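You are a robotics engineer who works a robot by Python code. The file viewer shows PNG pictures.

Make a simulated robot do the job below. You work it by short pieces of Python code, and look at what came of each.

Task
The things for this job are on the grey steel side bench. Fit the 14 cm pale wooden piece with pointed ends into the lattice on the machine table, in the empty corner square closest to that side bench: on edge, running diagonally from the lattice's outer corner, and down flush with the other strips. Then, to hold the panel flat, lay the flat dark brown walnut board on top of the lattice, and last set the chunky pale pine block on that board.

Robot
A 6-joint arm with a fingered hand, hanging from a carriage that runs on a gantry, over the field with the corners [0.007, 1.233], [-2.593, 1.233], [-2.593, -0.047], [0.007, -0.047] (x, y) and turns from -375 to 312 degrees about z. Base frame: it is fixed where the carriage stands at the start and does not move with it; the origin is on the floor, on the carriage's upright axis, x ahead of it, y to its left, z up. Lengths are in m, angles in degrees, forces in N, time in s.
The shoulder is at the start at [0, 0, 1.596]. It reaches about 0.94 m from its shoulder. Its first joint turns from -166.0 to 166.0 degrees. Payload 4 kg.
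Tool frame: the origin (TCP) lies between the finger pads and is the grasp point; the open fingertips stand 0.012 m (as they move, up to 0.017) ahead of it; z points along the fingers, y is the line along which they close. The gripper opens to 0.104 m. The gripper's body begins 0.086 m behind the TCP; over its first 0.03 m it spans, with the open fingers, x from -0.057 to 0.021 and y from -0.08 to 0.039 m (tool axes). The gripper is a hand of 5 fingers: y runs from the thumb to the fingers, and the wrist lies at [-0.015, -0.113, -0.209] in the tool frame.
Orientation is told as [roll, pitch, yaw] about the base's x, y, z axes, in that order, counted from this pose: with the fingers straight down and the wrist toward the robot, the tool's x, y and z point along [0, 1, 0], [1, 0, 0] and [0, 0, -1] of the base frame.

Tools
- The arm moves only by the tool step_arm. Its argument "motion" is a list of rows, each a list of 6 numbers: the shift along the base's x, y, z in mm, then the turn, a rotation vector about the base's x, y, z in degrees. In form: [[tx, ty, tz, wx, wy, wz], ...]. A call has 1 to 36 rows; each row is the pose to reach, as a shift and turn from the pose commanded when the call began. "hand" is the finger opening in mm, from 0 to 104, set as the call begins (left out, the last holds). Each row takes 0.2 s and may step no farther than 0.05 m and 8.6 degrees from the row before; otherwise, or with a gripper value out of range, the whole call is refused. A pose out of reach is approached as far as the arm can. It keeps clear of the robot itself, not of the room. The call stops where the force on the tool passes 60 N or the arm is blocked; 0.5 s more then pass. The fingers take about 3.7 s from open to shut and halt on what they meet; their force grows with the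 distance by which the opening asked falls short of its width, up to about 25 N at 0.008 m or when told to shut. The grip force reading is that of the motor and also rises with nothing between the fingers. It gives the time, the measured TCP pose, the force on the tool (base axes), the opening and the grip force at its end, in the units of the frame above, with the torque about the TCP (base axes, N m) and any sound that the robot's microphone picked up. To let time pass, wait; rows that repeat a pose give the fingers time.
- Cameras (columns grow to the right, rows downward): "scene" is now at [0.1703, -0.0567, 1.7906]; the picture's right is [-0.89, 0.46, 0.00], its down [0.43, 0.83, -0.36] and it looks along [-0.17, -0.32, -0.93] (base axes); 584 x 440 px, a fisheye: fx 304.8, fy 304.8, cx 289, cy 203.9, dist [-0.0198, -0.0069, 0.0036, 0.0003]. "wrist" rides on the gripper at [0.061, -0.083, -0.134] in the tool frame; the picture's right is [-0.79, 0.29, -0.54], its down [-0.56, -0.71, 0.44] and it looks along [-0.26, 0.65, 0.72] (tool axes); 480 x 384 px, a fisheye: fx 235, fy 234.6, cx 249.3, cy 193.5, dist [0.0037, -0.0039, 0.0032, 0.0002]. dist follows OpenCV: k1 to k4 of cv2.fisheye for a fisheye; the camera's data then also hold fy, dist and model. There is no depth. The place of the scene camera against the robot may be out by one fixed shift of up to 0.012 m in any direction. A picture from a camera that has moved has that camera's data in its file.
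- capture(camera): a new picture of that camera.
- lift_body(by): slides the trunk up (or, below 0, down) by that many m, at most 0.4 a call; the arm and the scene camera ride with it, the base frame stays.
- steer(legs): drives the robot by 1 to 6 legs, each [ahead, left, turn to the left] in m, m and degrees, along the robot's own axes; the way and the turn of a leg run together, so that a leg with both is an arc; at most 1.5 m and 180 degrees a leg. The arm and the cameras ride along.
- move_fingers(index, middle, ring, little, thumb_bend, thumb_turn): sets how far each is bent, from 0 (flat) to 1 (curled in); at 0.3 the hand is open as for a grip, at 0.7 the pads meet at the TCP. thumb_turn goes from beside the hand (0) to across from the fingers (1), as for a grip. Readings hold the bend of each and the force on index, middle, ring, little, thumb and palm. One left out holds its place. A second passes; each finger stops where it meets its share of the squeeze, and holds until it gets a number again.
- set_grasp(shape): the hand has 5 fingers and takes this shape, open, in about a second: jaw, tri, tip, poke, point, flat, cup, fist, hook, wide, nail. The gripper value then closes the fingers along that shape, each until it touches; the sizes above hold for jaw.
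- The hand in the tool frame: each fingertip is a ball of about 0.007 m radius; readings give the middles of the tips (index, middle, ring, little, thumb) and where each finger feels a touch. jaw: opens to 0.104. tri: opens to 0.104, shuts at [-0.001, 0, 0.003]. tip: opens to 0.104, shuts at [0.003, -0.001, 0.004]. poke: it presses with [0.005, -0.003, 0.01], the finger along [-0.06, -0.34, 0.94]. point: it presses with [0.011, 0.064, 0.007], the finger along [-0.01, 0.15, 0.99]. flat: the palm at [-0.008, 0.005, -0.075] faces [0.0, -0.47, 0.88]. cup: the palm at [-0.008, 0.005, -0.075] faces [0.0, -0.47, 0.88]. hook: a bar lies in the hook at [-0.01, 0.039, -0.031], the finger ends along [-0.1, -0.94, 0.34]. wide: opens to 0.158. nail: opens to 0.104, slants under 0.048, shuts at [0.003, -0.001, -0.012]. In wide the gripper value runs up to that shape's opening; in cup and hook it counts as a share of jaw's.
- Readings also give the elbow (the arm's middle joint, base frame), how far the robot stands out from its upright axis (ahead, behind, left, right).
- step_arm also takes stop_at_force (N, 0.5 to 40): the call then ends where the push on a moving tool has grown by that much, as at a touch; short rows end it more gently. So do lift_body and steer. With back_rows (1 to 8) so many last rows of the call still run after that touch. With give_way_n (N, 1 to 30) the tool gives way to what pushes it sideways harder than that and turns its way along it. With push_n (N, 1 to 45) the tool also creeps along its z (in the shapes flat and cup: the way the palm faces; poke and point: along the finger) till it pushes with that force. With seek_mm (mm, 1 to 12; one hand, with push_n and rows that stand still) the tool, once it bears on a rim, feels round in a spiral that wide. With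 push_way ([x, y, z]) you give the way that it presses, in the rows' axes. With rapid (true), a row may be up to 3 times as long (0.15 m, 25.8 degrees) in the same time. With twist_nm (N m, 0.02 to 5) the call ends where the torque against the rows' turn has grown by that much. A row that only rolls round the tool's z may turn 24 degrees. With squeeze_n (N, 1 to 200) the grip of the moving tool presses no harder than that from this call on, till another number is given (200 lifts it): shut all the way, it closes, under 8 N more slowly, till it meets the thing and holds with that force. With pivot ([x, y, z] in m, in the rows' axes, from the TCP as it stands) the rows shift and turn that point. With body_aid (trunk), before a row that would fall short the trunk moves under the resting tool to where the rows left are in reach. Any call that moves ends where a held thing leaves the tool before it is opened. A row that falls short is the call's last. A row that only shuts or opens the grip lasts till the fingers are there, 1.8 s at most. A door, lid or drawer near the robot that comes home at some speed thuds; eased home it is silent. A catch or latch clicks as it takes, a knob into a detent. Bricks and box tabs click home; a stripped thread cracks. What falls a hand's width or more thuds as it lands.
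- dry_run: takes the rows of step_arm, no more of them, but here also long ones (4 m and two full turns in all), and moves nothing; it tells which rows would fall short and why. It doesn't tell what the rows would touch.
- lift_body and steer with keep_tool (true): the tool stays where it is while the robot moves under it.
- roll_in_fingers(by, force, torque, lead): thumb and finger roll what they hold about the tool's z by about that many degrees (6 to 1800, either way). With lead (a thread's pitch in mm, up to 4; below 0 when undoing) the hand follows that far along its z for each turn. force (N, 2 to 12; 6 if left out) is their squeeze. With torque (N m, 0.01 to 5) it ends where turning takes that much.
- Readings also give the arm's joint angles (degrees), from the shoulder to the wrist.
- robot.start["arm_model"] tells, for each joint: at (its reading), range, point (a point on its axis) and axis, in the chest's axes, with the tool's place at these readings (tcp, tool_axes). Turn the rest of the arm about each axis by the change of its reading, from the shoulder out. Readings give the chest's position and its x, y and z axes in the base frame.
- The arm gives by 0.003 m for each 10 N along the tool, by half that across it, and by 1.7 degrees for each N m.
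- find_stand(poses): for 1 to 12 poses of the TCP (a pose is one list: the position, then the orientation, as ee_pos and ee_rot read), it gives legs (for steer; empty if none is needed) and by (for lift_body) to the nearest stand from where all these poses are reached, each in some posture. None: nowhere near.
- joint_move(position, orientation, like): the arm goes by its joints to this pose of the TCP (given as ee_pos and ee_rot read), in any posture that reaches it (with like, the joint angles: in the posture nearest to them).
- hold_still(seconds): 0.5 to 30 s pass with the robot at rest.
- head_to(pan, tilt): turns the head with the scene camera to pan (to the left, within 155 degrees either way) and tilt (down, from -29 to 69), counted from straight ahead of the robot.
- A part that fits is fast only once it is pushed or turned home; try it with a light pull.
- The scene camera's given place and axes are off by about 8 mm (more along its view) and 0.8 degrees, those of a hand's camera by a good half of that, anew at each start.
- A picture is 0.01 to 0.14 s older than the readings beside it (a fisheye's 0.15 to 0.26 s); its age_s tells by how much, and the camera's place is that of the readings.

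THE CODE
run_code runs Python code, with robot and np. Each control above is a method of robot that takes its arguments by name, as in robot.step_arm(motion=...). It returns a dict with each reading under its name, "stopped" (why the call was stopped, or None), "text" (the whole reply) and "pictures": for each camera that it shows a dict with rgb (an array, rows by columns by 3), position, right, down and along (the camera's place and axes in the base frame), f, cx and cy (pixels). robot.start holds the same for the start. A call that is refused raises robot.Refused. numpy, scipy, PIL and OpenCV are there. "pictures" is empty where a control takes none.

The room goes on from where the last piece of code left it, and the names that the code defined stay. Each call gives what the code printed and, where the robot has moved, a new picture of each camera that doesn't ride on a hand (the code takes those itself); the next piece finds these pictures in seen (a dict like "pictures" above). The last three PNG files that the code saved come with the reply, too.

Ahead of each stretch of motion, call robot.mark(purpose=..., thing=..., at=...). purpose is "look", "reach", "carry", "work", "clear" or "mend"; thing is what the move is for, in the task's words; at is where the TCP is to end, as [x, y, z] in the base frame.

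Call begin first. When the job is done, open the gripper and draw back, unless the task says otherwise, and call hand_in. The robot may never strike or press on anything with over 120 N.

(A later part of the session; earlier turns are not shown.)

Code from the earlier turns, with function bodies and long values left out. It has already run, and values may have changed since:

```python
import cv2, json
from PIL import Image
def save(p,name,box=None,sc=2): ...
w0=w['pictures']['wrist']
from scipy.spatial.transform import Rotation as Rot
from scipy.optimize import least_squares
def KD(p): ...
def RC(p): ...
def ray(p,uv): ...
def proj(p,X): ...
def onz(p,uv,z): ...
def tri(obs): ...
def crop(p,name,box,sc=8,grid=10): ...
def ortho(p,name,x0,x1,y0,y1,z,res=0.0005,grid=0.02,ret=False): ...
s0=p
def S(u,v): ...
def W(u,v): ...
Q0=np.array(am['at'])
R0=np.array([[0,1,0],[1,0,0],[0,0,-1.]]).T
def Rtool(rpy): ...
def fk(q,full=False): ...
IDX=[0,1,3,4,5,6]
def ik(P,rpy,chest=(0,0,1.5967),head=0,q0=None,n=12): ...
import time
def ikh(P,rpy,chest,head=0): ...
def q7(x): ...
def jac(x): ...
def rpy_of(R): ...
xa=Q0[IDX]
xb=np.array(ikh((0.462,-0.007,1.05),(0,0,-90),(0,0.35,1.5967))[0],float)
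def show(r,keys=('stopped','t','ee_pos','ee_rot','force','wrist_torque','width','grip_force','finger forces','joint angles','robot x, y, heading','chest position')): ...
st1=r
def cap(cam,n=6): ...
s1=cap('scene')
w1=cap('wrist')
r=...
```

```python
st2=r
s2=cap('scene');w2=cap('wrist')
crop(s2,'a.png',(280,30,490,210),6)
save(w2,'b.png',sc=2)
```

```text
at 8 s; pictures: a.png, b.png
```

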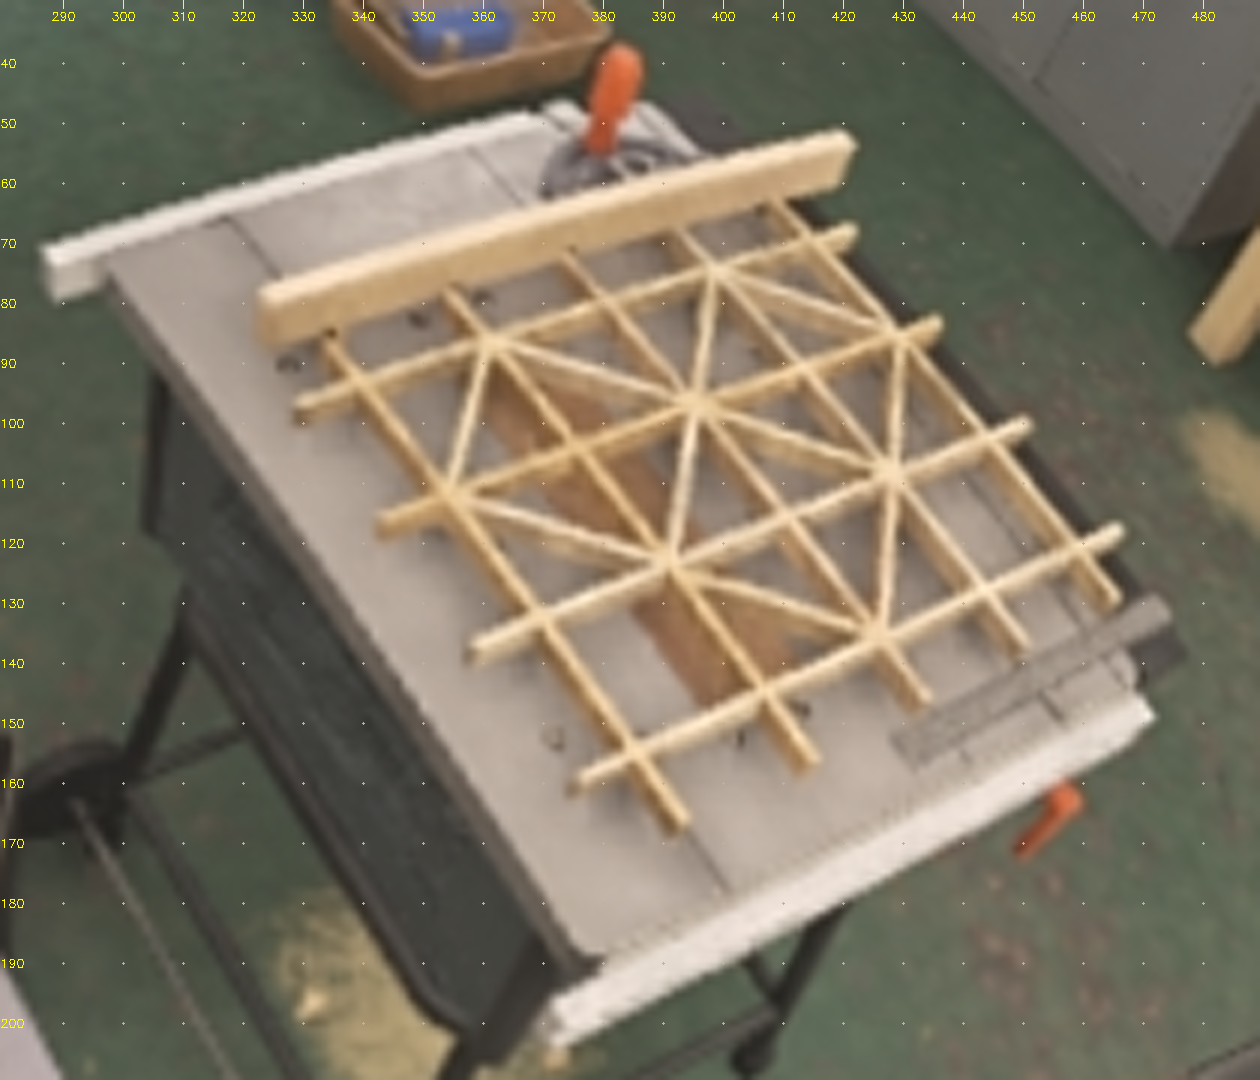

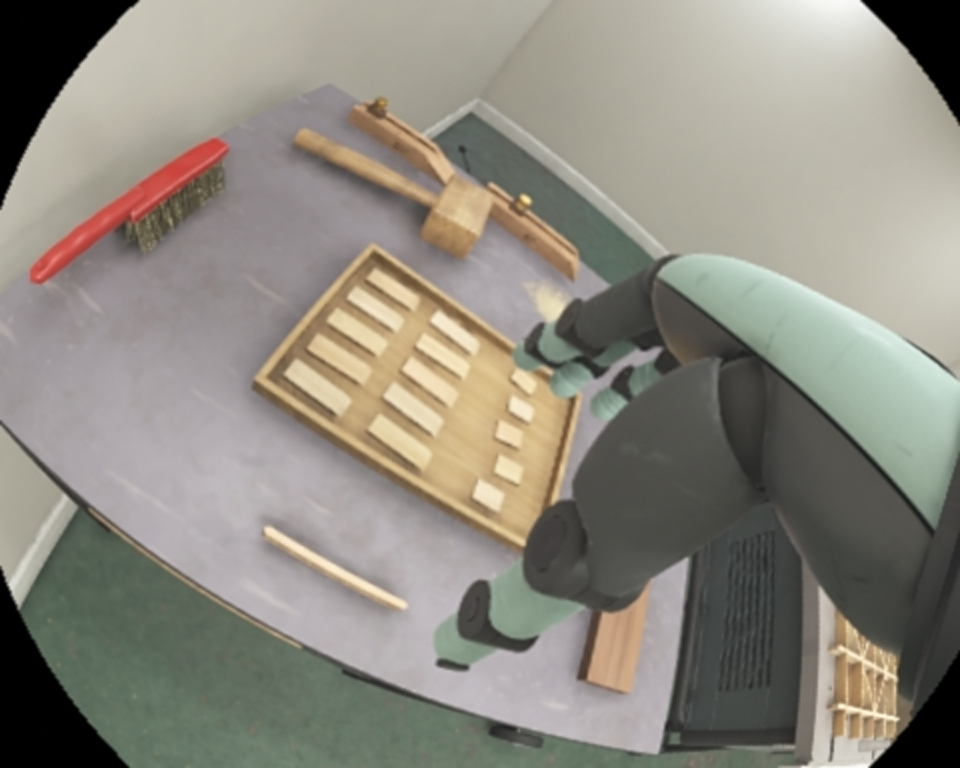

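```python
for a,b in [((389.5,161.5),(340.3,93.6)),((406,186),(354.5,112)),((422.3,212),(369.7,132.5)),((438,238.3),(385.5,155)),((411,151),(361.3,86.2))]:
    print(tri([(s0,np.array(a)),(s2,np.array(b))]))
print(tri([(w0,W(289,49)),(w1,W(472,172)),(w2,W(408,606))]))
print(tri([(w0,W(341,36)),(w1,W(504,144)),(w2,W(263,530))]))
r=robot.lift_body(by=-0.18);show(r);st3=r
s3=cap('scene');w3=cap('wrist')
save(w3,'b.png',sc=2)
```

```text
(array([-0.393 , -0.3497,  0.8741]), [array([ 0.7, -0.3]), array([-0.6,  0.3])])
(array([-0.3878, -0.2408,  0.8801]), [array([ 0.7, -0.3]), array([-0.6,  0.3])])
(array([-0.3836, -0.1329,  0.8838]), [array([ 0.8, -0.4]), array([-0.7,  0.4])])
(array([-0.3826, -0.0274,  0.8822]), [array([ 0.8, -0.4]), array([-0.7,  0.4])])
(array([-0.4974, -0.3478,  0.8773]), [array([ 0.5, -0.3]), array([-0.5,  0.3])])
(array([ 0.3829, -0.0082,  0.7898]), [array([-0.2,  0.7]), array([ 1.2, -0.4]), array([-0.3,  1.6])])
(array([ 0.524 , -0.009 ,  0.7903]), [array([-0.2,  0.2]), array([-0.1, -0.3]), array([ 0.2, -0.8])])
{'stopped': None, 't': 10.6, 'ee_pos': [0.4615, -0.0066, 0.8708], 'ee_rot': [0.1, -0.2, -90.3], 'force': [-0.1, 0.7, -0.3], 'wrist_torque': [0.01, -0.04, -0.03], 'width': 0.1037, 'grip_force': 0.1, 'finger forces': [0.1, 0.0, 0.0, 0.1, 0.0, 0.0], 'joint angles': [20.4, 32.1, 0.0, 57.8, 70.0, -52.8, 0.3], 'robot x, y, heading': [-0.0017, 0.3472, 0.3], 'chest position': [-0.0009, 0.3503, 1.4146]}
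at 11 s; pictures: scene, b.png
```

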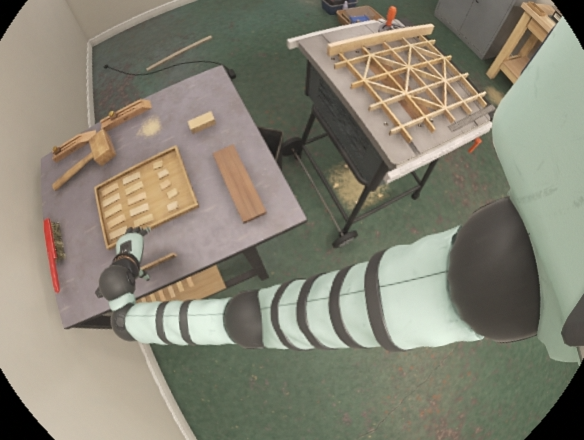

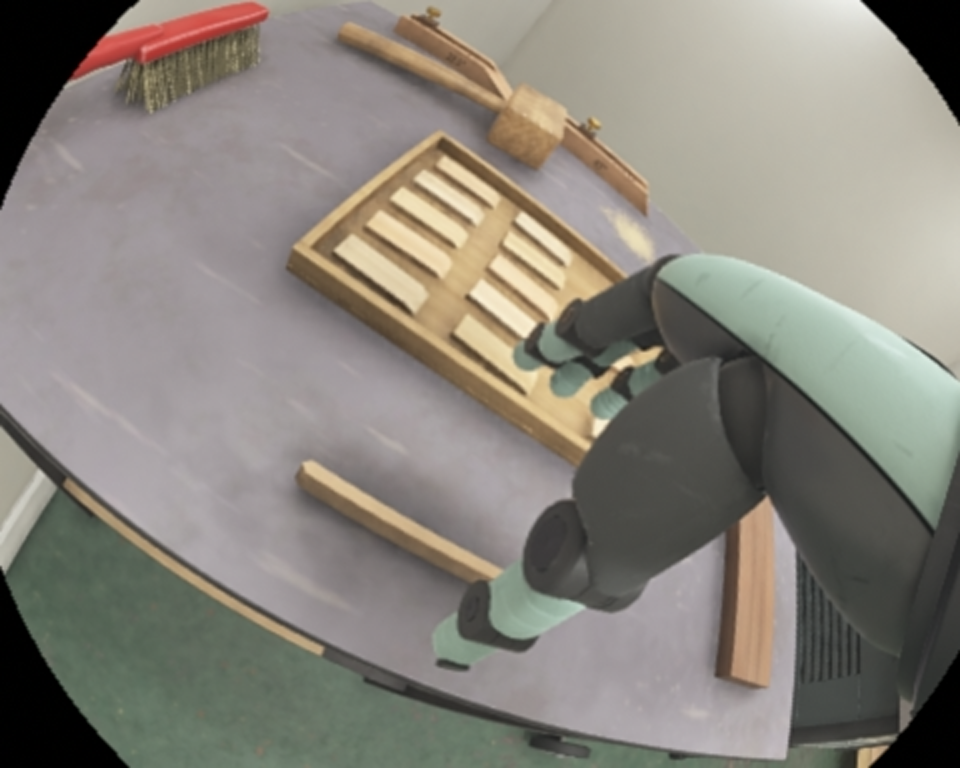

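```python
def TP(st): return np.array(st['ee_pos']),Rtool(st['ee_rot'])
def overlay(p,name,box,sc,lines=(),pts=(),circ=()):
    im=p['rgb'][box[1]:box[3],box[0]:box[2]]
    im=cv2.resize(im,None,fx=sc,fy=sc,interpolation=cv2.INTER_CUBIC).copy()
    T=lambda X:(proj(p,X)-np.array(box[:2])+.5)*sc-.5
    for a,b in lines:
        uv=T(np.linspace(a,b,30));cv2.polylines(im,[np.round(uv*16).astype(np.int32)],False,(255,0,0),1,cv2.LINE_AA,4)
    for a in pts:
        cv2.circle(im,tuple(np.round(T(a)).astype(int).tolist()),2,(0,0,255),-1)
    for c,rad in circ:
        d=c-p['position'];d/=np.linalg.norm(d);e1=np.cross(d,[0,0,1.]);e1/=np.linalg.norm(e1);e2=np.cross(d,e1)
        th=np.linspace(0,2*np.pi,40)[:,None]
        uv=T(c+rad*(np.cos(th)*e1+np.sin(th)*e2));cv2.polylines(im,[np.round(uv*16).astype(np.int32)],False,(255,0,255),1,cv2.LINE_AA,4)
    if name: Image.fromarray(im).save(name)
    return im
P,R=TP(st3)
overlay(w3,'a.png',(130,140,340,350),5,circ=[(P+R@np.array(t),0.007) for t in st3['fingertips']])
crop(w2,'b.png',(115,110,335,360),5)
for w,st in [(w0,robot.start),(w1,st1),(w2,st2),(w3,st3)]:
    P,R=TP(st);print(R.T@(w['position']-P),(R.T@RC(w)).T.ravel())
```

```text
[ 0.0609 -0.084  -0.1348] [-0.7893  0.288  -0.5423 -0.5578 -0.7055  0.4373 -0.2566  0.6476  0.7174]
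[ 0.0613 -0.0831 -0.1348] [-0.7885  0.2897 -0.5425 -0.5589 -0.7057  0.4355 -0.2567  0.6466  0.7184]
[ 0.0614 -0.0806 -0.135 ] [-0.7889  0.2877 -0.543  -0.5579 -0.706   0.4364 -0.2578  0.6471  0.7175]
[ 0.0608 -0.0826 -0.1338] [-0.7884  0.2896 -0.5429 -0.5588 -0.7064  0.4346 -0.2576  0.6459  0.7187]
at 11 s; pictures: a.png, b.png
```

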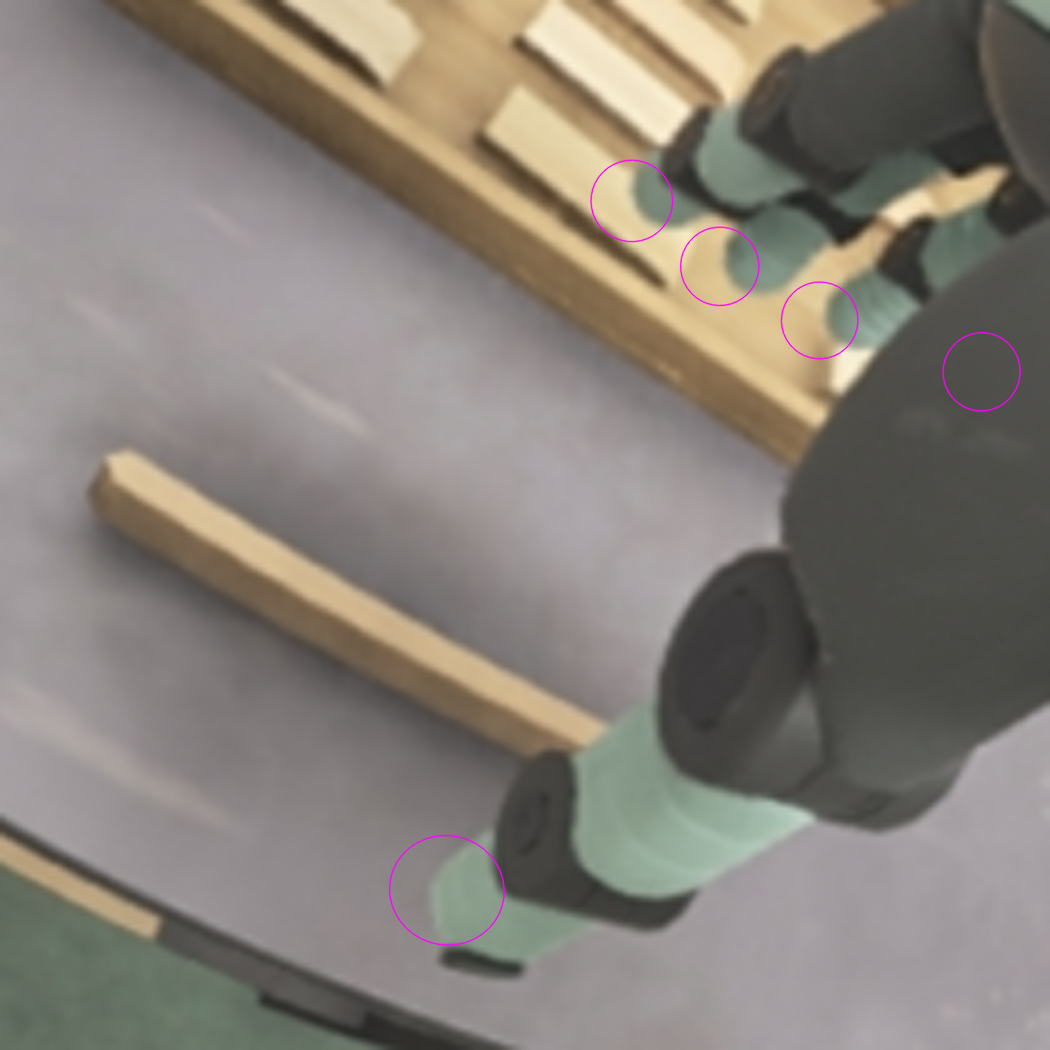

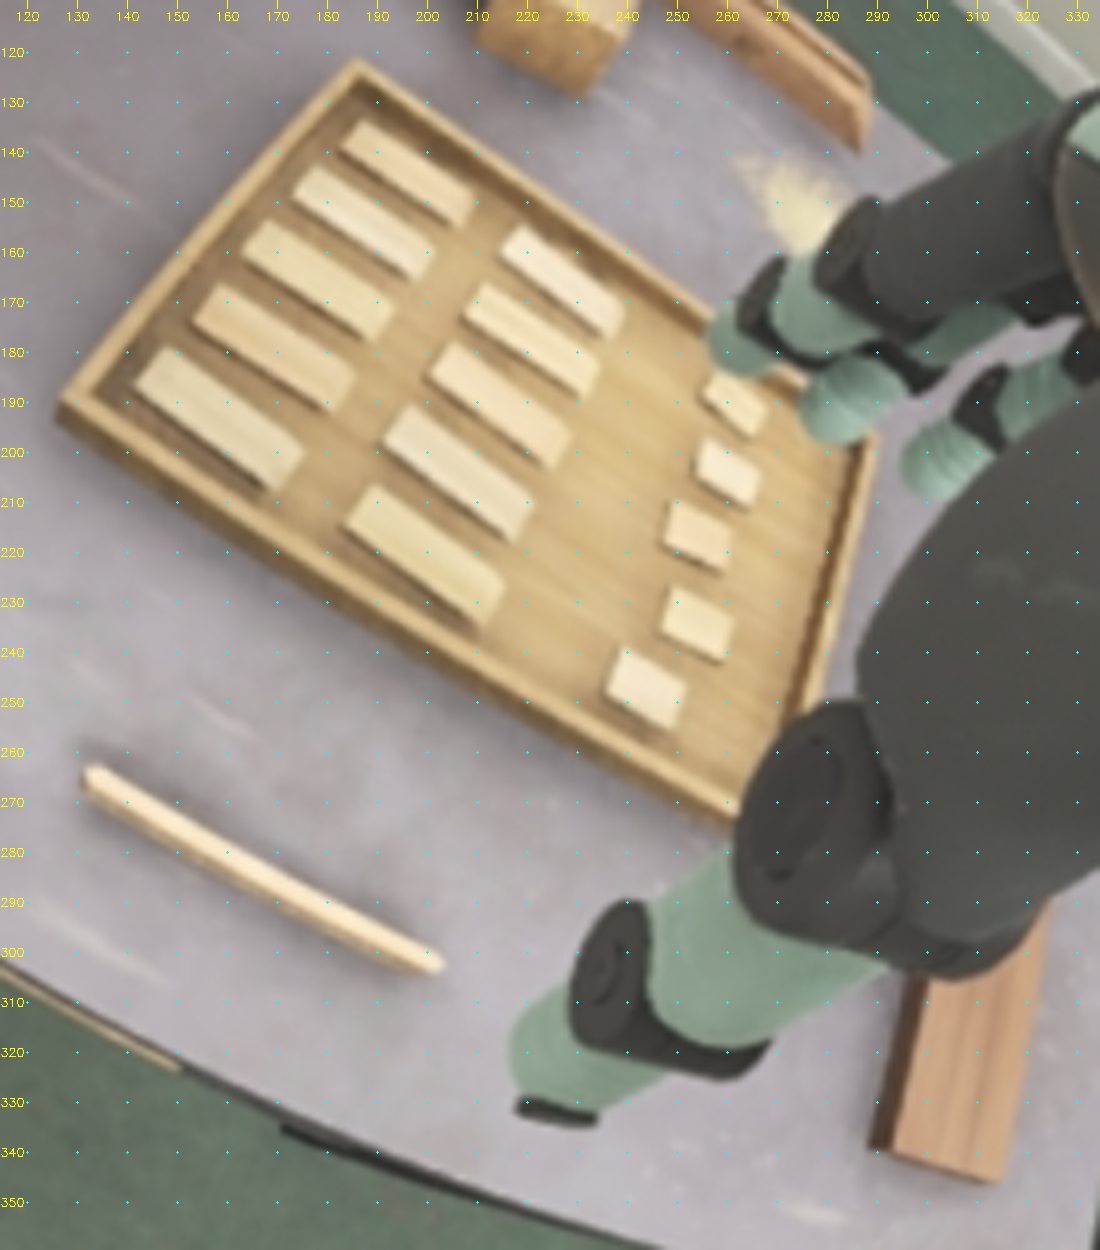

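```python
from scipy.ndimage import map_coordinates, gaussian_filter
PICS={'s0':s0,'s2':s2,'s3':s3,'w0':w0,'w1':w1,'w2':w2,'w3':w3}
P,R=TP(st3)
CT=np.array([0.061,-0.083,-0.1343]);CR=Rot.from_matrix([TP(st)[1].T@RC(w) for w,st in [(w0,robot.start),(w1,st1),(w2,st2),(w3,st3)]]).mean().as_matrix()
def mkcam(p,pos,Rm):
    q=dict(p);q['position']=pos;q['right'],q['down'],q['along']=Rm[:,0],Rm[:,1],Rm[:,2];return q
def rv(v): return Rot.from_rotvec(v).as_matrix()
def toolpose(n,V):
    p=PICS[n];R=RC(p)@CR.T;P=p['position']-R@CT
    d=V.get('d'+n,np.zeros(6));return P+d[:3],rv(d[3:])@R
def cam(n,V):
    p=PICS[n]
    if n[0]=='w':
        P,R=toolpose(n,V);m=V['mw'];return mkcam(p,P+R@(CT+m[:3]),R@CR@rv(m[3:]))
    m=V['ms'];d=V.get('d'+n,np.zeros(6));return mkcam(p,p['position']+m[:3]+d[:3],rv(d[3:])@RC(p)@rv(m[3:]))
V={};PRI={}
def addp(n,v,s): V[n]=np.array(v,float);PRI[n]=(np.array(v,float),np.array(s,float)*np.ones(len(v)))
addp('mw',np.zeros(6),[.004]*3+[.007]*3);addp('ms',np.zeros(6),[.008]*3+[.012]*3)
def addpic(n,p): PICS[n]=p;addp('d'+n,np.zeros(6),[.0004]*3+[.0012]*3)
for n in list(PICS): addpic(n,PICS[n])
addp('zb',[0.762],.05)
addp('bench',[0.445,-0.34,0.9,0.8,-0.012],[.1]*5)
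addp('board',[0.128,-0.134,0.07,0.26,-0.012,0.016],[.1]*6)
addp('tray',[0.43,-0.237,0.335,0.232,-0.012,0.028],[.1]*6)
addp('block',[0.17,-0.42,0.09,0.04,0,0.035],[.1]*6)
addp('piece',[0.4535,-0.0086,-0.006],[.1]*3);addp('pdim',[0.138,0.008,0.024],[.01]*3)
def boxc(b,z0,z1):
    c,s=np.cos(b[4]),np.sin(b[4])
    xy=[np.array([b[0]+c*i*b[2]/2-s*j*b[3]/2,b[1]+s*i*b[2]/2+c*j*b[3]/2]) for i,j in [(1,1),(-1,1),(-1,-1),(1,-1)]]
    return np.array([np.r_[a,z1] for a in xy]+[np.r_[a,z0] for a in xy])
def ppoly(d):
    L,t,h=d
    xy=[(L/2,0),(L/2-t/2,t/2),(-L/2+t/2,t/2),(-L/2,0),(-L/2+t/2,-t/2),(L/2-t/2,-t/2)]
    return np.array([[x,y,h] for x,y in xy]+[[x,y,0] for x,y in xy])
MOD={'bench':lambda V,n:boxc(V['bench'],V['zb'][0]-.03,V['zb'][0])}
for k in('board','tray','block'): MOD[k]=lambda V,n,k=k:boxc(V[k],V['zb'][0],V['zb'][0]+V[k][5])
MOD['piece']=lambda V,n:ppoly(V['pdim'])@rv([0,0,V['piece'][2]]).T+[V['piece'][0],V['piece'][1],V['zb'][0]]
TIPS={'w3':np.array(st3['fingertips'])}
MOD['tips']=lambda V,n:TIPS[n]@toolpose(n,V)[1].T+toolpose(n,V)[0]
def C(o,sc): return lambda x,y:np.array([o[0]+(x+.5)/sc-.5,o[1]+(y+.5)/sc-.5])
c0=C((50,0),6);cs=C((180,195),6);c2=C((115,110),5);c3=C((130,140),5)
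PO=[('w0','board',1,c0(91,361),1),('w0','board',0,c0(231,288),1),('w0','board',2,c0(585,706),1),('w0','board',3,c0(709,607),1),('w0','board',6,c0(579,738),1),
('w0','tray',1,c0(578,316),1),('w0','tray',0,c0(932,179),1),('w0','tray',3,c0(1245,388),1),('w0','tray',2,c0(1021,611),1),
('w0','block',0,c0(1036,717),1),('w0','block',1,c0(932,856),1),('w0','block',2,c0(1030,926),1),('w0','block',3,c0(1124,781),1),('w0','block',5,c0(900,902),1),('w0','block',6,c0(995,971),1),
('w0','piece',3,c0(567,149),1),('w0','piece',0,c0(724,107),1),('w0','piece',9,c0(560,187),1),
('s0','board',1,cs(818,754),1),('s0','board',0,cs(700,816),1),('s0','board',2,cs(606,344),1),('s0','board',3,cs(490,400),1),('s0','bench',1,cs(1026,772),1),
('s0','block',0,cs(338,241),1),('s0','block',1,cs(481,173),1),('s0','block',2,cs(451,113),1),('s0','block',3,cs(310,180),1),
('s0','piece',3,cs(332,984),1),('s0','piece',0,cs(108,1071),1),('s0','tray',1,cs(438,720),1),('s0','tray',2,cs(260,338),1),
('s0','bench',0,S(384,1244),1),('s0','bench',2,S(775,452),1),('s0','bench',3,S(210,733),1),('s0','tray',3,S(423,867),1),('s0','tray',0,S(498,1053),1),
('w0','bench',1,W(31,150),1),('w0','bench',0,W(402,15),1),
('w1','bench',1,W(247,322),1),('w1','bench',0,W(519,92),1),('w1','bench',2,W(755,634),1),('w1','board',1,W(369,289),1),('w1','board',0,W(405,251),1),('w1','board',2,W(577,430),1),('w1','piece',0,W(504,144),1),('w1','tray',0,W(564,170),1),('w1','tray',1,W(511,259),1),
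('w2','tray',3,c2(358,58),1),('w2','tray',0,c2(58,397),1),('w2','piece',0,c2(84,770),1),('w2','piece',3,c2(446,968),1),('w2','board',0,c2(893,1150),1),('w2','board',1,c2(1002,1185),1),('w2','bench',1,W(660,753),1),('w2','bench',3,W(328,84),1),
('w3','piece',0,c3(105,457),1),('w3','tray',0,W(291,247),1),('w3','tray',3,W(441,130),1),('w3','board',1,W(769,687),1),('w3','bench',1,W(786,759),1),
('w3','tips',0,c3(672,187),1.5),('w3','tips',1,c3(763,255),1.5),('w3','tips',2,c3(863,313),1.5),('w3','tips',4,c3(486,905),2)]
EO=[]
def solve(free=None,verbose=True):
    keys=[k for k in V if free is None or k in free]
    sz=np.cumsum([0]+[len(V[k]) for k in keys])
    def un(x):
        U=dict(V)
        for i,k in enumerate(keys): U[k]=x[sz[i]:sz[i+1]]*1e-3
        return U
    def f(x):
        U=un(x);cs_={};ms={};out=[(U[k]-PRI[k][0])/PRI[k][1] for k in keys]
        def g(n,m):
            if n not in cs_: cs_[n]=cam(n,U);cs_[n]['R']=RC(cs_[n])
            key=(n,m) if m in DYN else m
            if key not in ms: ms[key]=MOD[m](U,n)
            return cs_[n],ms[key]
        rob=lambda r:np.sign(r)*np.sqrt(4*np.log1p(r*r/4))
        for n,m,i,uv,s in PO:
            c,M=g(n,m);out.append(rob((proj(c,M[i])-uv)/s))
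        for n,m,i,j,d,s in EO:
            c,M=g(n,m);a=M[i]-c['position'];b=M[j]-c['position']
            nn=np.array([a[1]*b[2]-a[2]*b[1],a[2]*b[0]-a[0]*b[2],a[0]*b[1]-a[1]*b[0]]);nn/=np.sqrt(nn@nn)
            out.append(rob(d@(nn@c['R'])*c['f']/0.3)*0.3/s)
        return np.concatenate(out)
    r=least_squares(f,np.concatenate([V[k] for k in keys])*1e3,diff_step=None,max_nfev=15,x_scale='jac')
    V.update(un(r.x));cov=np.linalg.inv(r.jac.T@r.jac);sd=np.sqrt(np.diag(cov))*1e-3
    if verbose:
        print('cost',r.cost,len(r.fun))
        for i,k in enumerate(keys):
            if k[0]!='d' or verbose==2: print(k,V[k],'+-',sd[sz[i]:sz[i+1]])
DYN={'tips'}
solve()
for n,m,i,uv,s in PO:
    e=proj(cam(n,V),MOD[m](V,n)[i])-uv
    if np.abs(e).max()>0.9: print(n,m,i,e)
```

```text
cost 18.159662726984315 212
mw [ 0.0023  0.0009  0.0073 -0.0031 -0.0039  0.0041] +- [0.0011 0.0012 0.0014 0.0023 0.0025 0.0025]
ms [-0.0029 -0.0029 -0.0028  0.0002 -0.0012 -0.0134] +- [0.0057 0.0059 0.0043 0.0057 0.0054 0.0041]
zb [0.7595] +- [0.0017]
bench [ 0.4419 -0.3056  0.9017  0.7321 -0.    ] +- [0.002  0.002  0.004  0.0039 0.0035]
board [ 0.1268 -0.1364  0.073   0.2578  0.0007  0.0165] +- [0.0014 0.0012 0.0017 0.0015 0.007  0.0014]
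tray [ 0.4362 -0.2366  0.3392  0.239  -0.0092  0.0194] +- [0.0013 0.0014 0.0024 0.0018 0.005  0.0019]
block [ 0.1572 -0.4062  0.0909  0.0401  0.0016  0.0282] +- [0.0019 0.0012 0.0023 0.0016 0.0171 0.002 ]
piece [ 0.4566 -0.0074  0.002 ] +- [0.0013 0.0014 0.0132]
pdim [0.1398 0.008  0.0224] +- [0.0019 0.01   0.0024]
w0 tray 3 [0.2114 0.9012]
w0 bench 0 [-0.099 -1.133]
w1 bench 0 [ 0.8251 -0.9406]
w1 board 0 [-0.5995 -0.942 ]
w1 board 2 [-0.2124  1.9387]
w1 tray 1 [ 0.9069 -0.5236]
w2 tray 3 [-0.3809  1.1474]
w2 tray 0 [0.1979 1.1674]
w2 piece 0 [0.3608 1.2166]
w3 tips 1 [-1.1008  0.1418]
w3 tips 4 [ 1.8496 -1.1312]
at 11 s; pictures: none, as the robot has not moved
```

```python
MASK={}
def mk(poly,shape,sc=1):
    m=np.zeros(shape[:2],np.uint8);cv2.fillPoly(m,[np.round(np.array(poly)/sc).astype(np.int32)],1);return m
hm=mk([(960,345),(850,305),(700,245),(650,255),(560,295),(505,345),(550,405),(585,425),(560,490),(515,540),(425,630),(430,680),(540,660),(600,620),(645,615),(660,585),(760,520),(850,640),(895,660),(890,768),(960,768)],w0['rgb'].shape,2)
for n in('w0','w1','w2','w3'): MASK[n]=hm
am_=mk([(584,0),(490,100),(490,195),(440,225),(380,245),(250,285),(135,298),(150,225),(120,225),(92,290),(115,345),(450,355),(584,370)],s0['rgb'].shape)
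MASK['s2']=MASK['s3']=am_
def lin(p):
    if 'lin' not in p:
        a=p.get('f32',p['rgb']).astype(np.float32);p['lin']=a
    return p['lin']
def edge(n,m,i,j,t0=.08,t1=.92,rad=2.5,step=3,thr=5,pol=0,sig=.3):
    c=cam(n,V);M=MOD[m](V,n);A,B=M[i],M[j];im=lin(PICS[n])
    uu=proj(c,np.linspace(A+(B-A)*t0,A+(B-A)*t1,10));N=max(2,int(np.linalg.norm(np.diff(uu,axis=0),axis=1).sum()/step))
    ts=np.linspace(t0,t1,N)[:,None];uv=proj(c,A+(B-A)*ts);tg=proj(c,A+(B-A)*(ts+1e-3))-uv;tg/=np.linalg.norm(tg,axis=1)[:,None]
    out=[];o=np.arange(-rad-1,rad+1.01,.125)
    for u,t in zip(uv,tg):
        if not(5<u[0]<im.shape[1]-6 and 5<u[1]<im.shape[0]-6): continue
        if n in MASK and MASK[n][int(u[1]),int(u[0])]: continue
        if np.hypot(u[0]-c['cx'],u[1]-c['cy'])>c['f']*1.02: continue
        nr=np.array([-t[1],t[0]])
        pp=u+o[:,None,None]*nr+np.array([-1,0,1.])[None,:,None]*t
        x0,y0=np.maximum(np.floor(pp.reshape(-1,2).min(0)).astype(int)-4,0);sub=im[y0:y0+int(2*rad)+16,x0:x0+int(2*rad)+16]
        pr=np.stack([map_coordinates(sub[...,k],[pp[...,1]-y0,pp[...,0]-x0],order=3,mode='nearest').mean(1) for k in range(3)],1)
        dg=(pr[12:]-pr[:-12]);g=np.linalg.norm(dg,axis=1)/1.73;oo=o[6:-6]
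        if pol: g=g*(np.sign(dg.sum(1))==pol)
        k=np.argmax(g)
        if k<2 or k>len(g)-3 or g[k]<thr: continue
        dd=(g[k-1]-g[k+1])/(2*(g[k-1]-2*g[k]+g[k+1])-1e-9)
        out.append(RC(c).T@ray(c,u+nr*(oo[k]+dd*.125)))
    if len(out)>=2: return [(n,m,i,j,np.array(out),sig*max(1,np.sqrt(len(out)/4)))]
    return []
def prism_edges(n,m,bottom=True):
    M=MOD[m](V,n);k=len(M)//2;c=cam(n,V);out=[];cen=M.mean(0)
    for i in range(k):
        j=(i+1)%k
        if np.linalg.norm(proj(c,M[i])-proj(c,M[j]))<7: continue
        nrm=np.cross(M[j]-M[i],M[i]-M[i+k]);nrm*=np.sign(nrm@(M[i]-cen));vis=nrm@(c['position']-M[i])>0
        a=proj(c,(M[i]+M[j])/2);b=proj(c,(M[i+k]+M[j+k])/2);t=proj(c,M[i]*.49+M[j]*.51)-a;t/=np.linalg.norm(t);sep=abs(t[0]*(b-a)[1]-t[1]*(b-a)[0])
        if vis and sep<3.5: continue
        out+=edge(n,m,i,j,rad=2)
        if vis and bottom: out+=edge(n,m,i+k,j+k,rad=2,sig=.5)
    return out
for it in range(2):
    EO=[]
    for n in PICS:
        for m in('bench','board','tray','block','piece'):
            if m=='piece' and n not in('w2','w3'): continue
            if m=='tray' and n not in('w2','w3'): continue
            EO+=prism_edges(n,m,bottom=m not in('bench','tray'))
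    t0=time.time();solve(verbose=2 if it else 0);print(time.time()-t0)
def prism_lines(M):
    k=len(M)//2;return [(M[i],M[(i+1)%k]) for i in range(k)]+[(M[k+i],M[k+(i+1)%k]) for i in range(k)]+[(M[i],M[i+k]) for i in range(k)]
overlay(cam('w3',V),'a.png',(130,140,340,350),5,lines=prism_lines(MOD['piece'](V,'w3')),circ=[(t,.007) for t in MOD['tips'](V,'w3')]);
```

```text
2.235748052597046
cost 152.8000133024345 1915
mw [ 0.003  -0.      0.0075 -0.0022  0.0009  0.002 ] +- [0.0008 0.0009 0.0012 0.0011 0.0012 0.0014]
ms [-0.0052 -0.0062 -0.0015 -0.0027 -0.0016 -0.0162] +- [0.0023 0.0026 0.0022 0.0023 0.002  0.0018]
ds0 [-0.     -0.     -0.0001  0.0001  0.0002 -0.0005] +- [0.0004 0.0004 0.0004 0.0009 0.0009 0.001 ]
ds2 [-0.     -0.      0.0001 -0.0001 -0.      0.0002] +- [0.0004 0.0004 0.0004 0.0008 0.0009 0.001 ]
ds3 [ 0.      0.      0.      0.     -0.0001  0.0005] +- [0.0004 0.0004 0.0004 0.0008 0.0009 0.001 ]
dw0 [-0.0002 -0.0001  0.0001  0.0008 -0.0008  0.0007] +- [0.0004 0.0004 0.0004 0.001  0.0009 0.001 ]
dw1 [ 0.0002 -0.      0.0002 -0.0001 -0.0011 -0.0007] +- [0.0004 0.0004 0.0004 0.0009 0.0009 0.001 ]
dw2 [-0.0003  0.0009 -0.0004  0.0021  0.0002 -0.0006] +- [0.0004 0.0003 0.0003 0.0009 0.0009 0.001 ]
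dw3 [ 0.0003 -0.0008  0.0001 -0.0004  0.0005  0.0003] +- [0.0004 0.0003 0.0003 0.001  0.0009 0.001 ]
zb [0.7605] +- [0.0011]
bench [ 0.4412 -0.3063  0.9033  0.7348  0.0012] +- [0.0007 0.0008 0.0016 0.0014 0.0017]
board [ 0.1264 -0.1372  0.0747  0.2591  0.0001  0.0172] +- [0.0006 0.0007 0.0004 0.0006 0.0028 0.0003]
tray [ 0.4393 -0.2369  0.3348  0.2338 -0.0018  0.0167] +- [0.0006 0.0009 0.001  0.0008 0.0026 0.0007]
block [ 0.156  -0.4064  0.0904  0.0406 -0.0019  0.0298] +- [0.0007 0.0006 0.0005 0.0004 0.0062 0.0005]
piece [ 0.4559 -0.0076  0.0005] +- [0.0011 0.0009 0.0039]
pdim [0.1405 0.0075 0.0216] +- [0.0017 0.0002 0.0008]
1.7740633487701416
at 11 s; pictures: a.png
```

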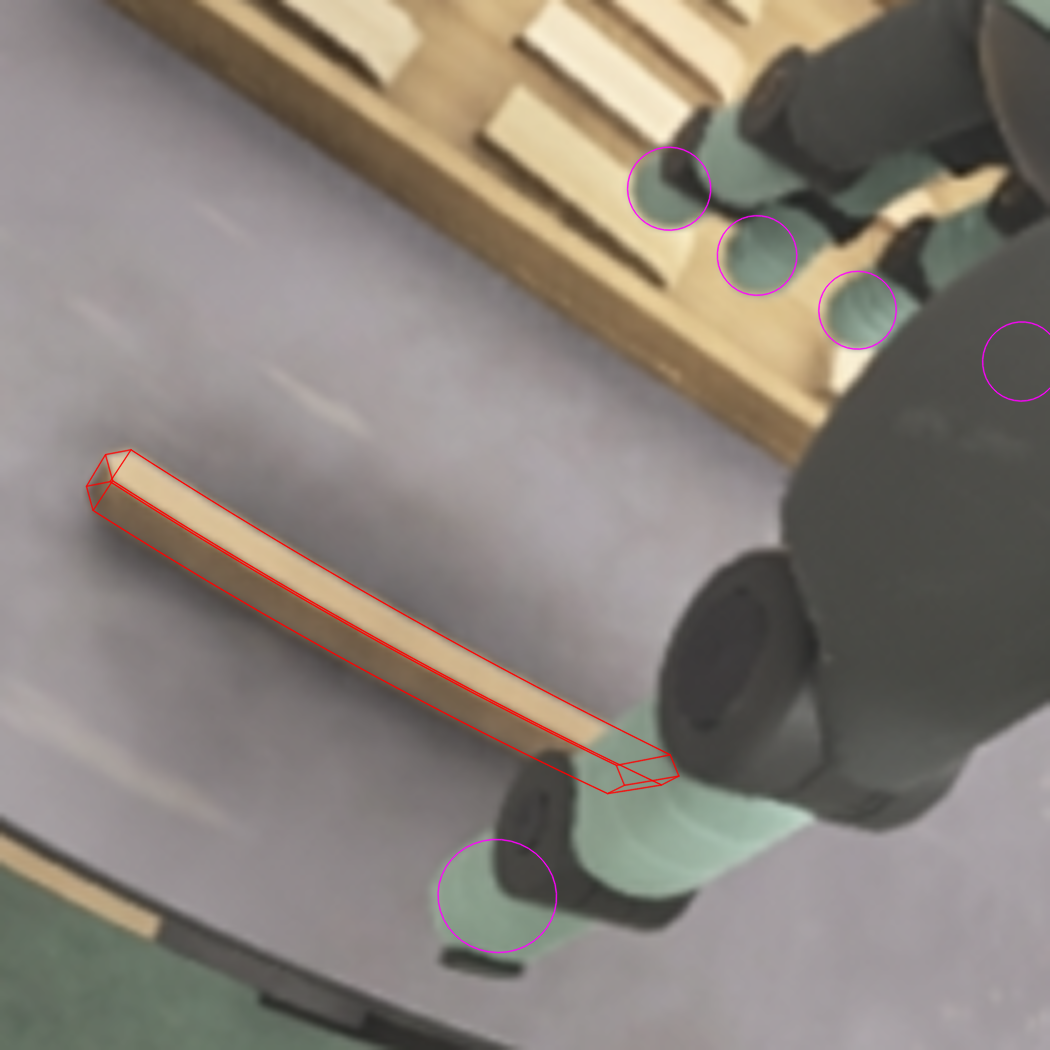

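```python
CMD=[np.array([0.462,-0.007,0.870]),Rtool([0.05,-0.1,-90.2])]
def rows_to(wps,n,ease=True):
    # wps: list of (pos,rpy); smooth curve from the commanded pose
    from scipy.interpolate import PchipInterpolator
    pts=[np.zeros(6)]+[np.r_[(np.array(p)-CMD[0])*1e3,np.degrees(Rot.from_matrix((Rtool(o) if np.ndim(o)==1 else o)@CMD[1].T).as_rotvec())] for p,o in wps]
    pts=np.array(pts);d=np.diff(pts,axis=0);L=np.r_[0,np.cumsum(np.maximum(np.linalg.norm(d[:,:3],axis=1)/50,np.linalg.norm(d[:,3:],axis=1)/8.6)+1e-6)]
    t=np.arange(1,n+1)/n
    if ease: t=0.5*t+0.5*(3*t*t-2*t**3)
    return PchipInterpolator(L/L[-1],pts)(t).round(3).tolist()
def go(wps,n,hold=0,**kw):
    rows=rows_to(wps,n);rows+= [rows[-1]]*hold
    r=robot.step_arm(motion=rows,**kw)
    if r['stopped'] is None:
        o=wps[-1][1];CMD[0]=np.array(wps[-1][0],float);CMD[1]=Rtool(o) if np.ndim(o)==1 else o
    else: CMD[0],CMD[1]=TP(r)
    show(r);return r
print(toolpose('w3',V)[0],rpy_of(toolpose('w3',V)[1]))
G=[0.457,-0.0076,0.7795]
print(robot.dry_run(motion=rows_to([(G,[0,0,-90])],12))['text'])
robot.mark(purpose='reach',thing='pale wooden piece with pointed ends',at=G)
r=robot.set_grasp(shape='tri');show(r);print(r['fingertips'])
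r=go([(G,[0,0,-90])],12,hand=30);print(r['text'])
st4=r;w4=cap('wrist');addpic('w4',w4);TIPS['w4']=np.array(r['fingertips'])
overlay(cam('w4',V),'a.png',(100,110,400,340),4,lines=prism_lines(MOD['piece'](V,'w4')),circ=[(t,.007) for t in MOD['tips'](V,'w4')]);
```

```text
[ 0.4616 -0.0077  0.8704] [  0.0285  -0.147  -90.2746]
every row is in reach
fingertips at the last pose, as now bent (base frame): [[0.468, -0.066, 0.776], [0.447, -0.067, 0.775], [0.426, -0.067, 0.779], [0.402, -0.063, 0.797], [0.457, 0.051, 0.778]]
{'stopped': None, 't': 11.4, 'ee_pos': [0.4612, -0.0065, 0.8703], 'ee_rot': [0.0, -0.2, -90.3], 'force': [-0.2, -0.4, 0.7], 'wrist_torque': [0.01, 0.02, 0.0], 'width': 0.1038, 'grip_force': 0.1, 'finger forces': [0.0, 0.1, 0.0, 0.1, 0.0, 0.0], 'joint angles': [20.4, 32.0, 0.0, 57.8, 69.9, -52.7, 0.3], 'robot x, y, heading': [-0.0017, 0.3472, 0.3], 'chest position': [-0.0008, 0.3503, 1.4145]}
[[0.0112, 0.0573, 0.0025], [-0.0096, 0.059, 0.0043], [-0.026, -0.0068, -0.0522], [-0.0416, -0.0101, -0.0553], [0.0, -0.0582, 0.0016]]
{'stopped': None, 't': 14.2, 'ee_pos': [0.4575, -0.0088, 0.7802], 'ee_rot': [0.0, -0.2, -89.8], 'force': [-1.1, 0.0, 0.1], 'wrist_torque': [0.0, -0.01, 0.04], 'width': 0.0283, 'grip_force': 0.0, 'finger forces': [0.1, 0.0, 0.0, 0.0, 0.1, 0.0], 'joint angles': [22.3, 32.4, 0.0, 38.9, 49.9, -42.9, 23.9], 'robot x, y, heading': [-0.0017, 0.3472, 0.3], 'chest position': [-0.0009, 0.3503, 1.4145]}
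t: 14.2
ee_pos: [0.4575, -0.0088, 0.7802]
ee_rot: [0.0, -0.2, -89.8]
force: [-1.1, 0.0, 0.1]
wrist_torque: [0.0, -0.01, 0.04]
width: 0.0283
grip_force: 0.0
shape: tri
bend: [0.59, 0.59, 0.95, 0.96, 0.6, 1.0]
finger forces: [0.1, 0.0, 0.0, 0.0, 0.1, 0.0]
fingertips: [[0.0071, 0.0227, 0.0034], [-0.0101, 0.0219, 0.0042], [-0.0258, -0.0078, -0.0562], [-0.0421, -0.0089, -0.0623], [-0.0001, -0.0229, 0.0031]]
joint angles: [22.3, 32.4, 0.0, 38.9, 49.9, -42.9, 23.9]
elbow: [0.2161, 0.2622, 1.1183]
joints allow a turn about the tool's z of: [10.0, -100.0]
trunk travel left (down, up): [-0.367, 0.231]
robot x, y, heading: [-0.0017, 0.3472, 0.3]
stands out: [0.535, 0.096, 0.094, 0.419]
chest position: [-0.0009, 0.3503, 1.4145]
chest axes: [[1.0, 0.0046, 0.0], [-0.0046, 1.0, 0.0], [0.0, 0.0, 1.0]]
head pan, tilt: [-117.6, 68.8]
at 14 s; pictures: scene, a.png
```

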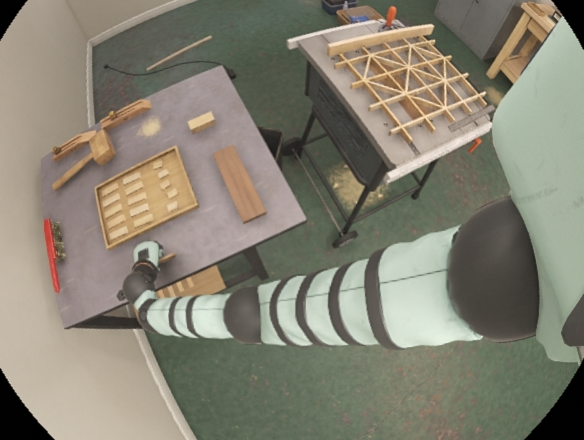

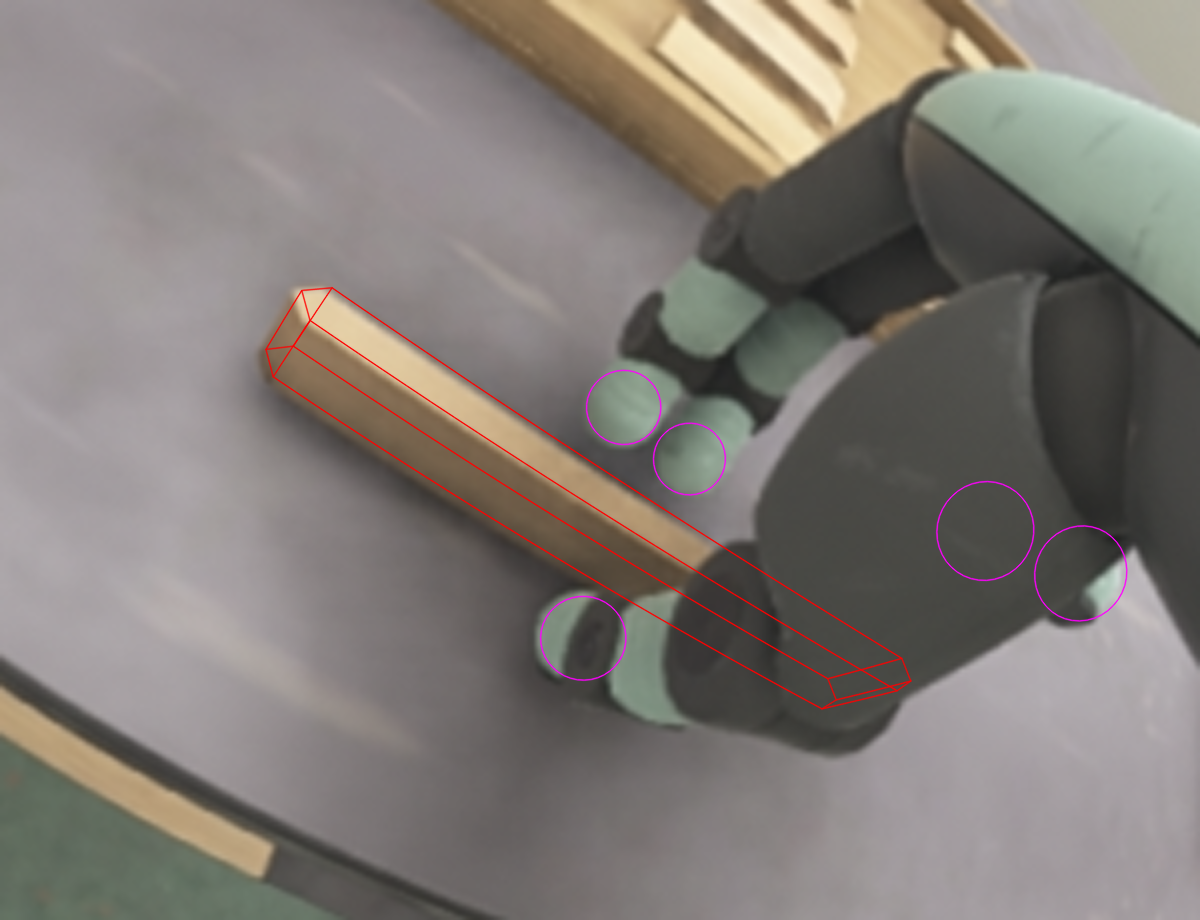

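```python
c4=C((100,110),4)
def mk4(poly): return mk([c4(*p) for p in poly]+[(447,384),(480,384),(480,170)],w0['rgb'].shape)
MASK['w4']=mk4([(1200,130),(1030,55),(930,60),(720,180),(620,310),(575,400),(650,490),(720,520),(660,580),(560,580),(520,640),(650,740),(850,770),(1120,640),(1300,880)])
PO+=[('w4','piece',0,c4(294,291),1),('w4','tips',0,c4(622,409),1),('w4','tips',1,c4(688,459),1),('w4','tips',4,c4(580,637),1.5)]
def remeasure():
    global EO
    EO=[]
    for n in ('s0','s2','s3','w0','w1','w2','w3','w4'):
        for m in('bench','board','tray','block','piece'):
            if m in('piece','tray') and n not in('w2','w3','w4'): continue
            EO+=prism_edges(n,m,bottom=m not in('bench','tray'))
    EO+=edge('w4','piece',0,6,.15,.85,step=2)+edge('w4','piece',1,7,.15,.85,step=2)
for it in range(2): remeasure();solve(verbose=it)
P,R=toolpose('w4',V);print(P,rpy_of(R));print((MOD['piece'](V,'w4')-P)@R)
overlay(cam('w4',V),'a.png',(150,160,300,290),7,lines=prism_lines(MOD['piece'](V,'w4')),circ=[(t,.007) for t in MOD['tips'](V,'w4')]);
crop(w4,'b.png',(155,170,205,220),16)
```

```text
cost 178.98760036836492 2161
mw [ 0.0027  0.0004  0.0076 -0.002  -0.0001  0.0015] +- [0.0007 0.0008 0.001  0.0009 0.001  0.0011]
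ms [-0.0052 -0.0057 -0.0016 -0.0027 -0.0023 -0.0171] +- [0.0022 0.0025 0.0021 0.0023 0.002  0.0016]
zb [0.7599] +- [0.0009]
bench [ 0.4423 -0.3059  0.9042  0.7354  0.0021] +- [0.0006 0.0007 0.0014 0.0012 0.0015]
board [ 0.1269 -0.1369  0.0746  0.2592  0.0007  0.0174] +- [0.0005 0.0006 0.0004 0.0006 0.0026 0.0003]
tray [ 0.4404 -0.2351  0.3332  0.2324 -0.0005  0.019 ] +- [0.0005 0.0008 0.0008 0.0007 0.0023 0.0005]
block [ 0.1568 -0.4062  0.0905  0.0407 -0.001   0.0299] +- [0.0006 0.0005 0.0005 0.0004 0.0061 0.0004]
piece [ 0.4562 -0.0075  0.0016] +- [0.0009 0.0007 0.0026]
pdim [0.1405 0.0073 0.0225] +- [0.0016 0.0001 0.0003]
[ 0.4578 -0.0081  0.7794] [ -0.0485  -0.2355 -89.805 ]
[[ 0.0687 -0.0005 -0.003 ]
 [ 0.065  -0.0042 -0.003 ]
 [-0.0682 -0.0044 -0.0029]
 [-0.0718 -0.0008 -0.0029]
 [-0.0682  0.0029 -0.0029]
 [ 0.065   0.0031 -0.003 ]
 [ 0.0687 -0.0006  0.0195]
 [ 0.0651 -0.0043  0.0195]
 [-0.0682 -0.0045  0.0196]
 [-0.0718 -0.0009  0.0196]
 [-0.0682  0.0028  0.0196]
 [ 0.065   0.003   0.0195]]
at 14 s; pictures: a.png, b.png
```

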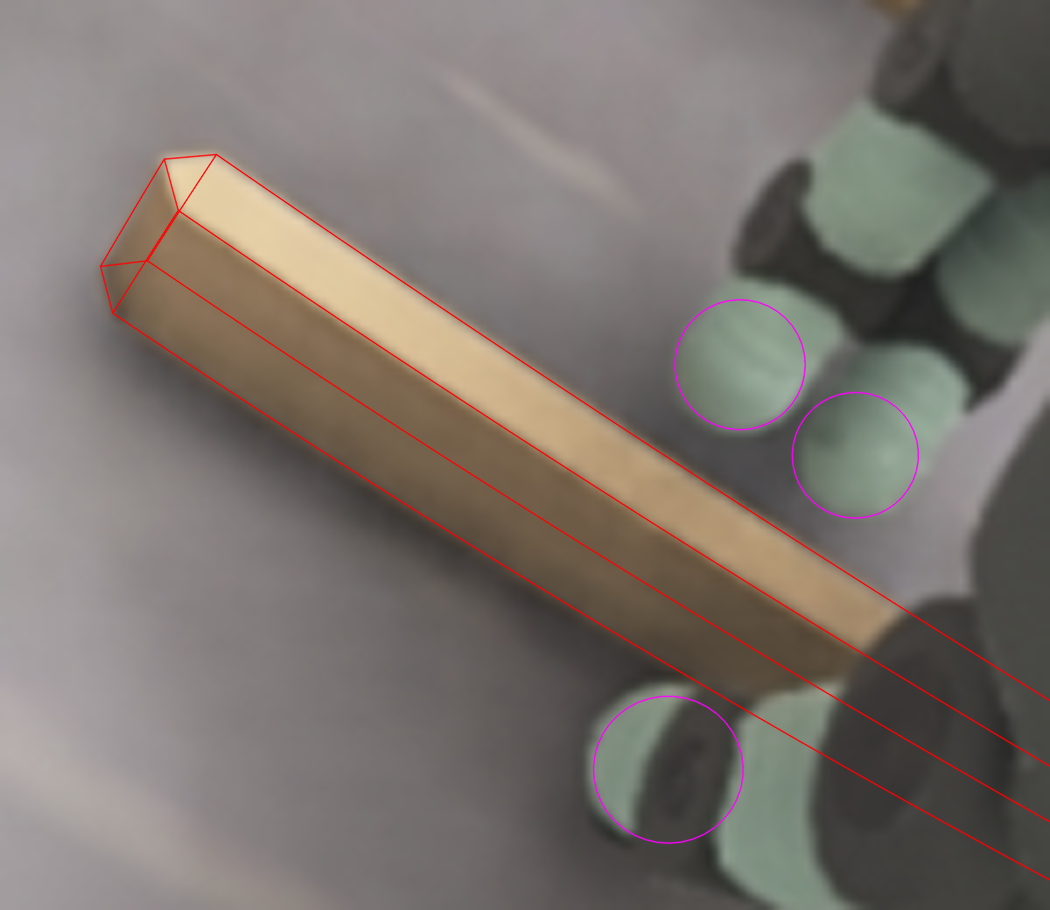

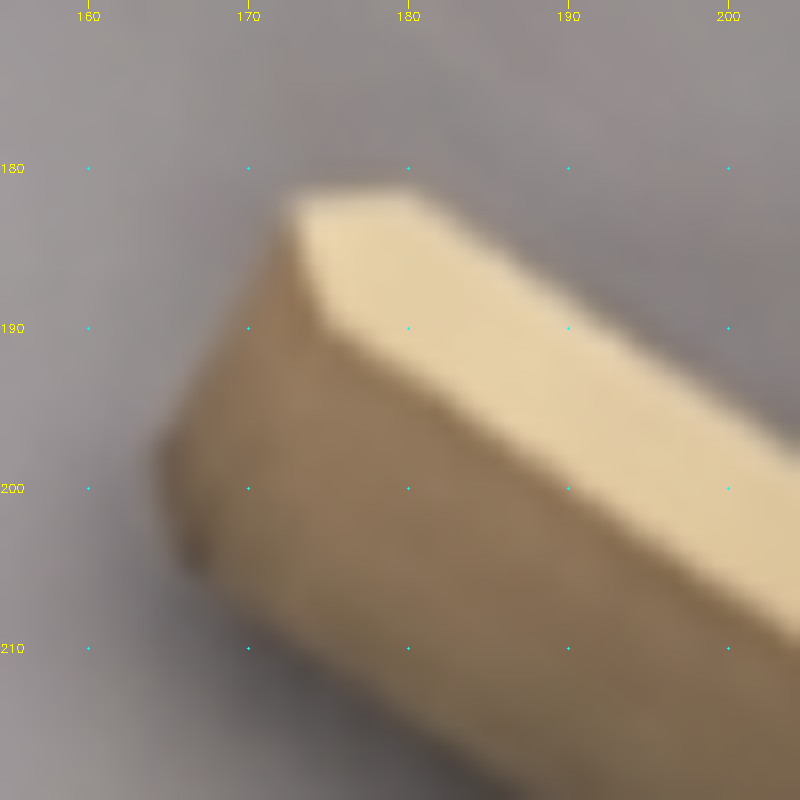

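```python
r=robot.step_arm(motion=[[0,0,0,0,0,0]],hand=0,squeeze_n=15);print(r['text'])
st5=r;w5=cap('wrist');addpic('w5',w5);TIPS['w5']=np.array(r['fingertips'])
overlay(cam('w5',V),'a.png',(150,160,340,320),6,lines=prism_lines(MOD['piece'](V,'w4')),circ=[(t,.007) for t in MOD['tips'](V,'w5')]);
```

```text
t: 15.9
ee_pos: [0.4572, -0.0085, 0.7799]
ee_rot: [0.0, -0.2, -89.8]
force: [0.6, 0.6, 0.4]
mean force: [0.19, 0.14, 0.08]
wrist_torque: [0.0, -0.01, 0.02]
width: 0.004
grip_force: 14.9
shape: tri
bend: [0.69, 0.7, 0.99, 0.99, 0.68, 1.0]
finger forces: [7.2, 6.3, 0.0, 0.0, 13.6, 0.0]
fingertips: [[0.006, 0.0077, 0.004], [-0.01, 0.0086, 0.0031], [-0.0261, -0.0079, -0.0608], [-0.0421, -0.0095, -0.0657], [-0.0001, -0.0079, 0.0023]]
touch: [[0.0065, 0.0042, 0.0039], [-0.0101, 0.0033, 0.0027], -, -, [0.0002, -0.0029, 0.0026]]
joint angles: [22.3, 32.4, 0.0, 39.0, 49.9, -42.9, 23.8]
elbow: [0.213, 0.2653, 1.119]
joints allow a turn about the tool's z of: [10.0, -100.0]
trunk travel left (down, up): [-0.367, 0.231]
robot x, y, heading: [-0.0017, 0.3472, 0.3]
stands out: [0.535, 0.096, 0.094, 0.409]
chest position: [-0.0009, 0.3503, 1.4145]
chest axes: [[1.0, 0.0046, 0.0], [-0.0046, 1.0, 0.0], [0.0, 0.0, 1.0]]
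head pan, tilt: [-117.6, 68.8]
at 16 s; pictures: scene, a.png
```

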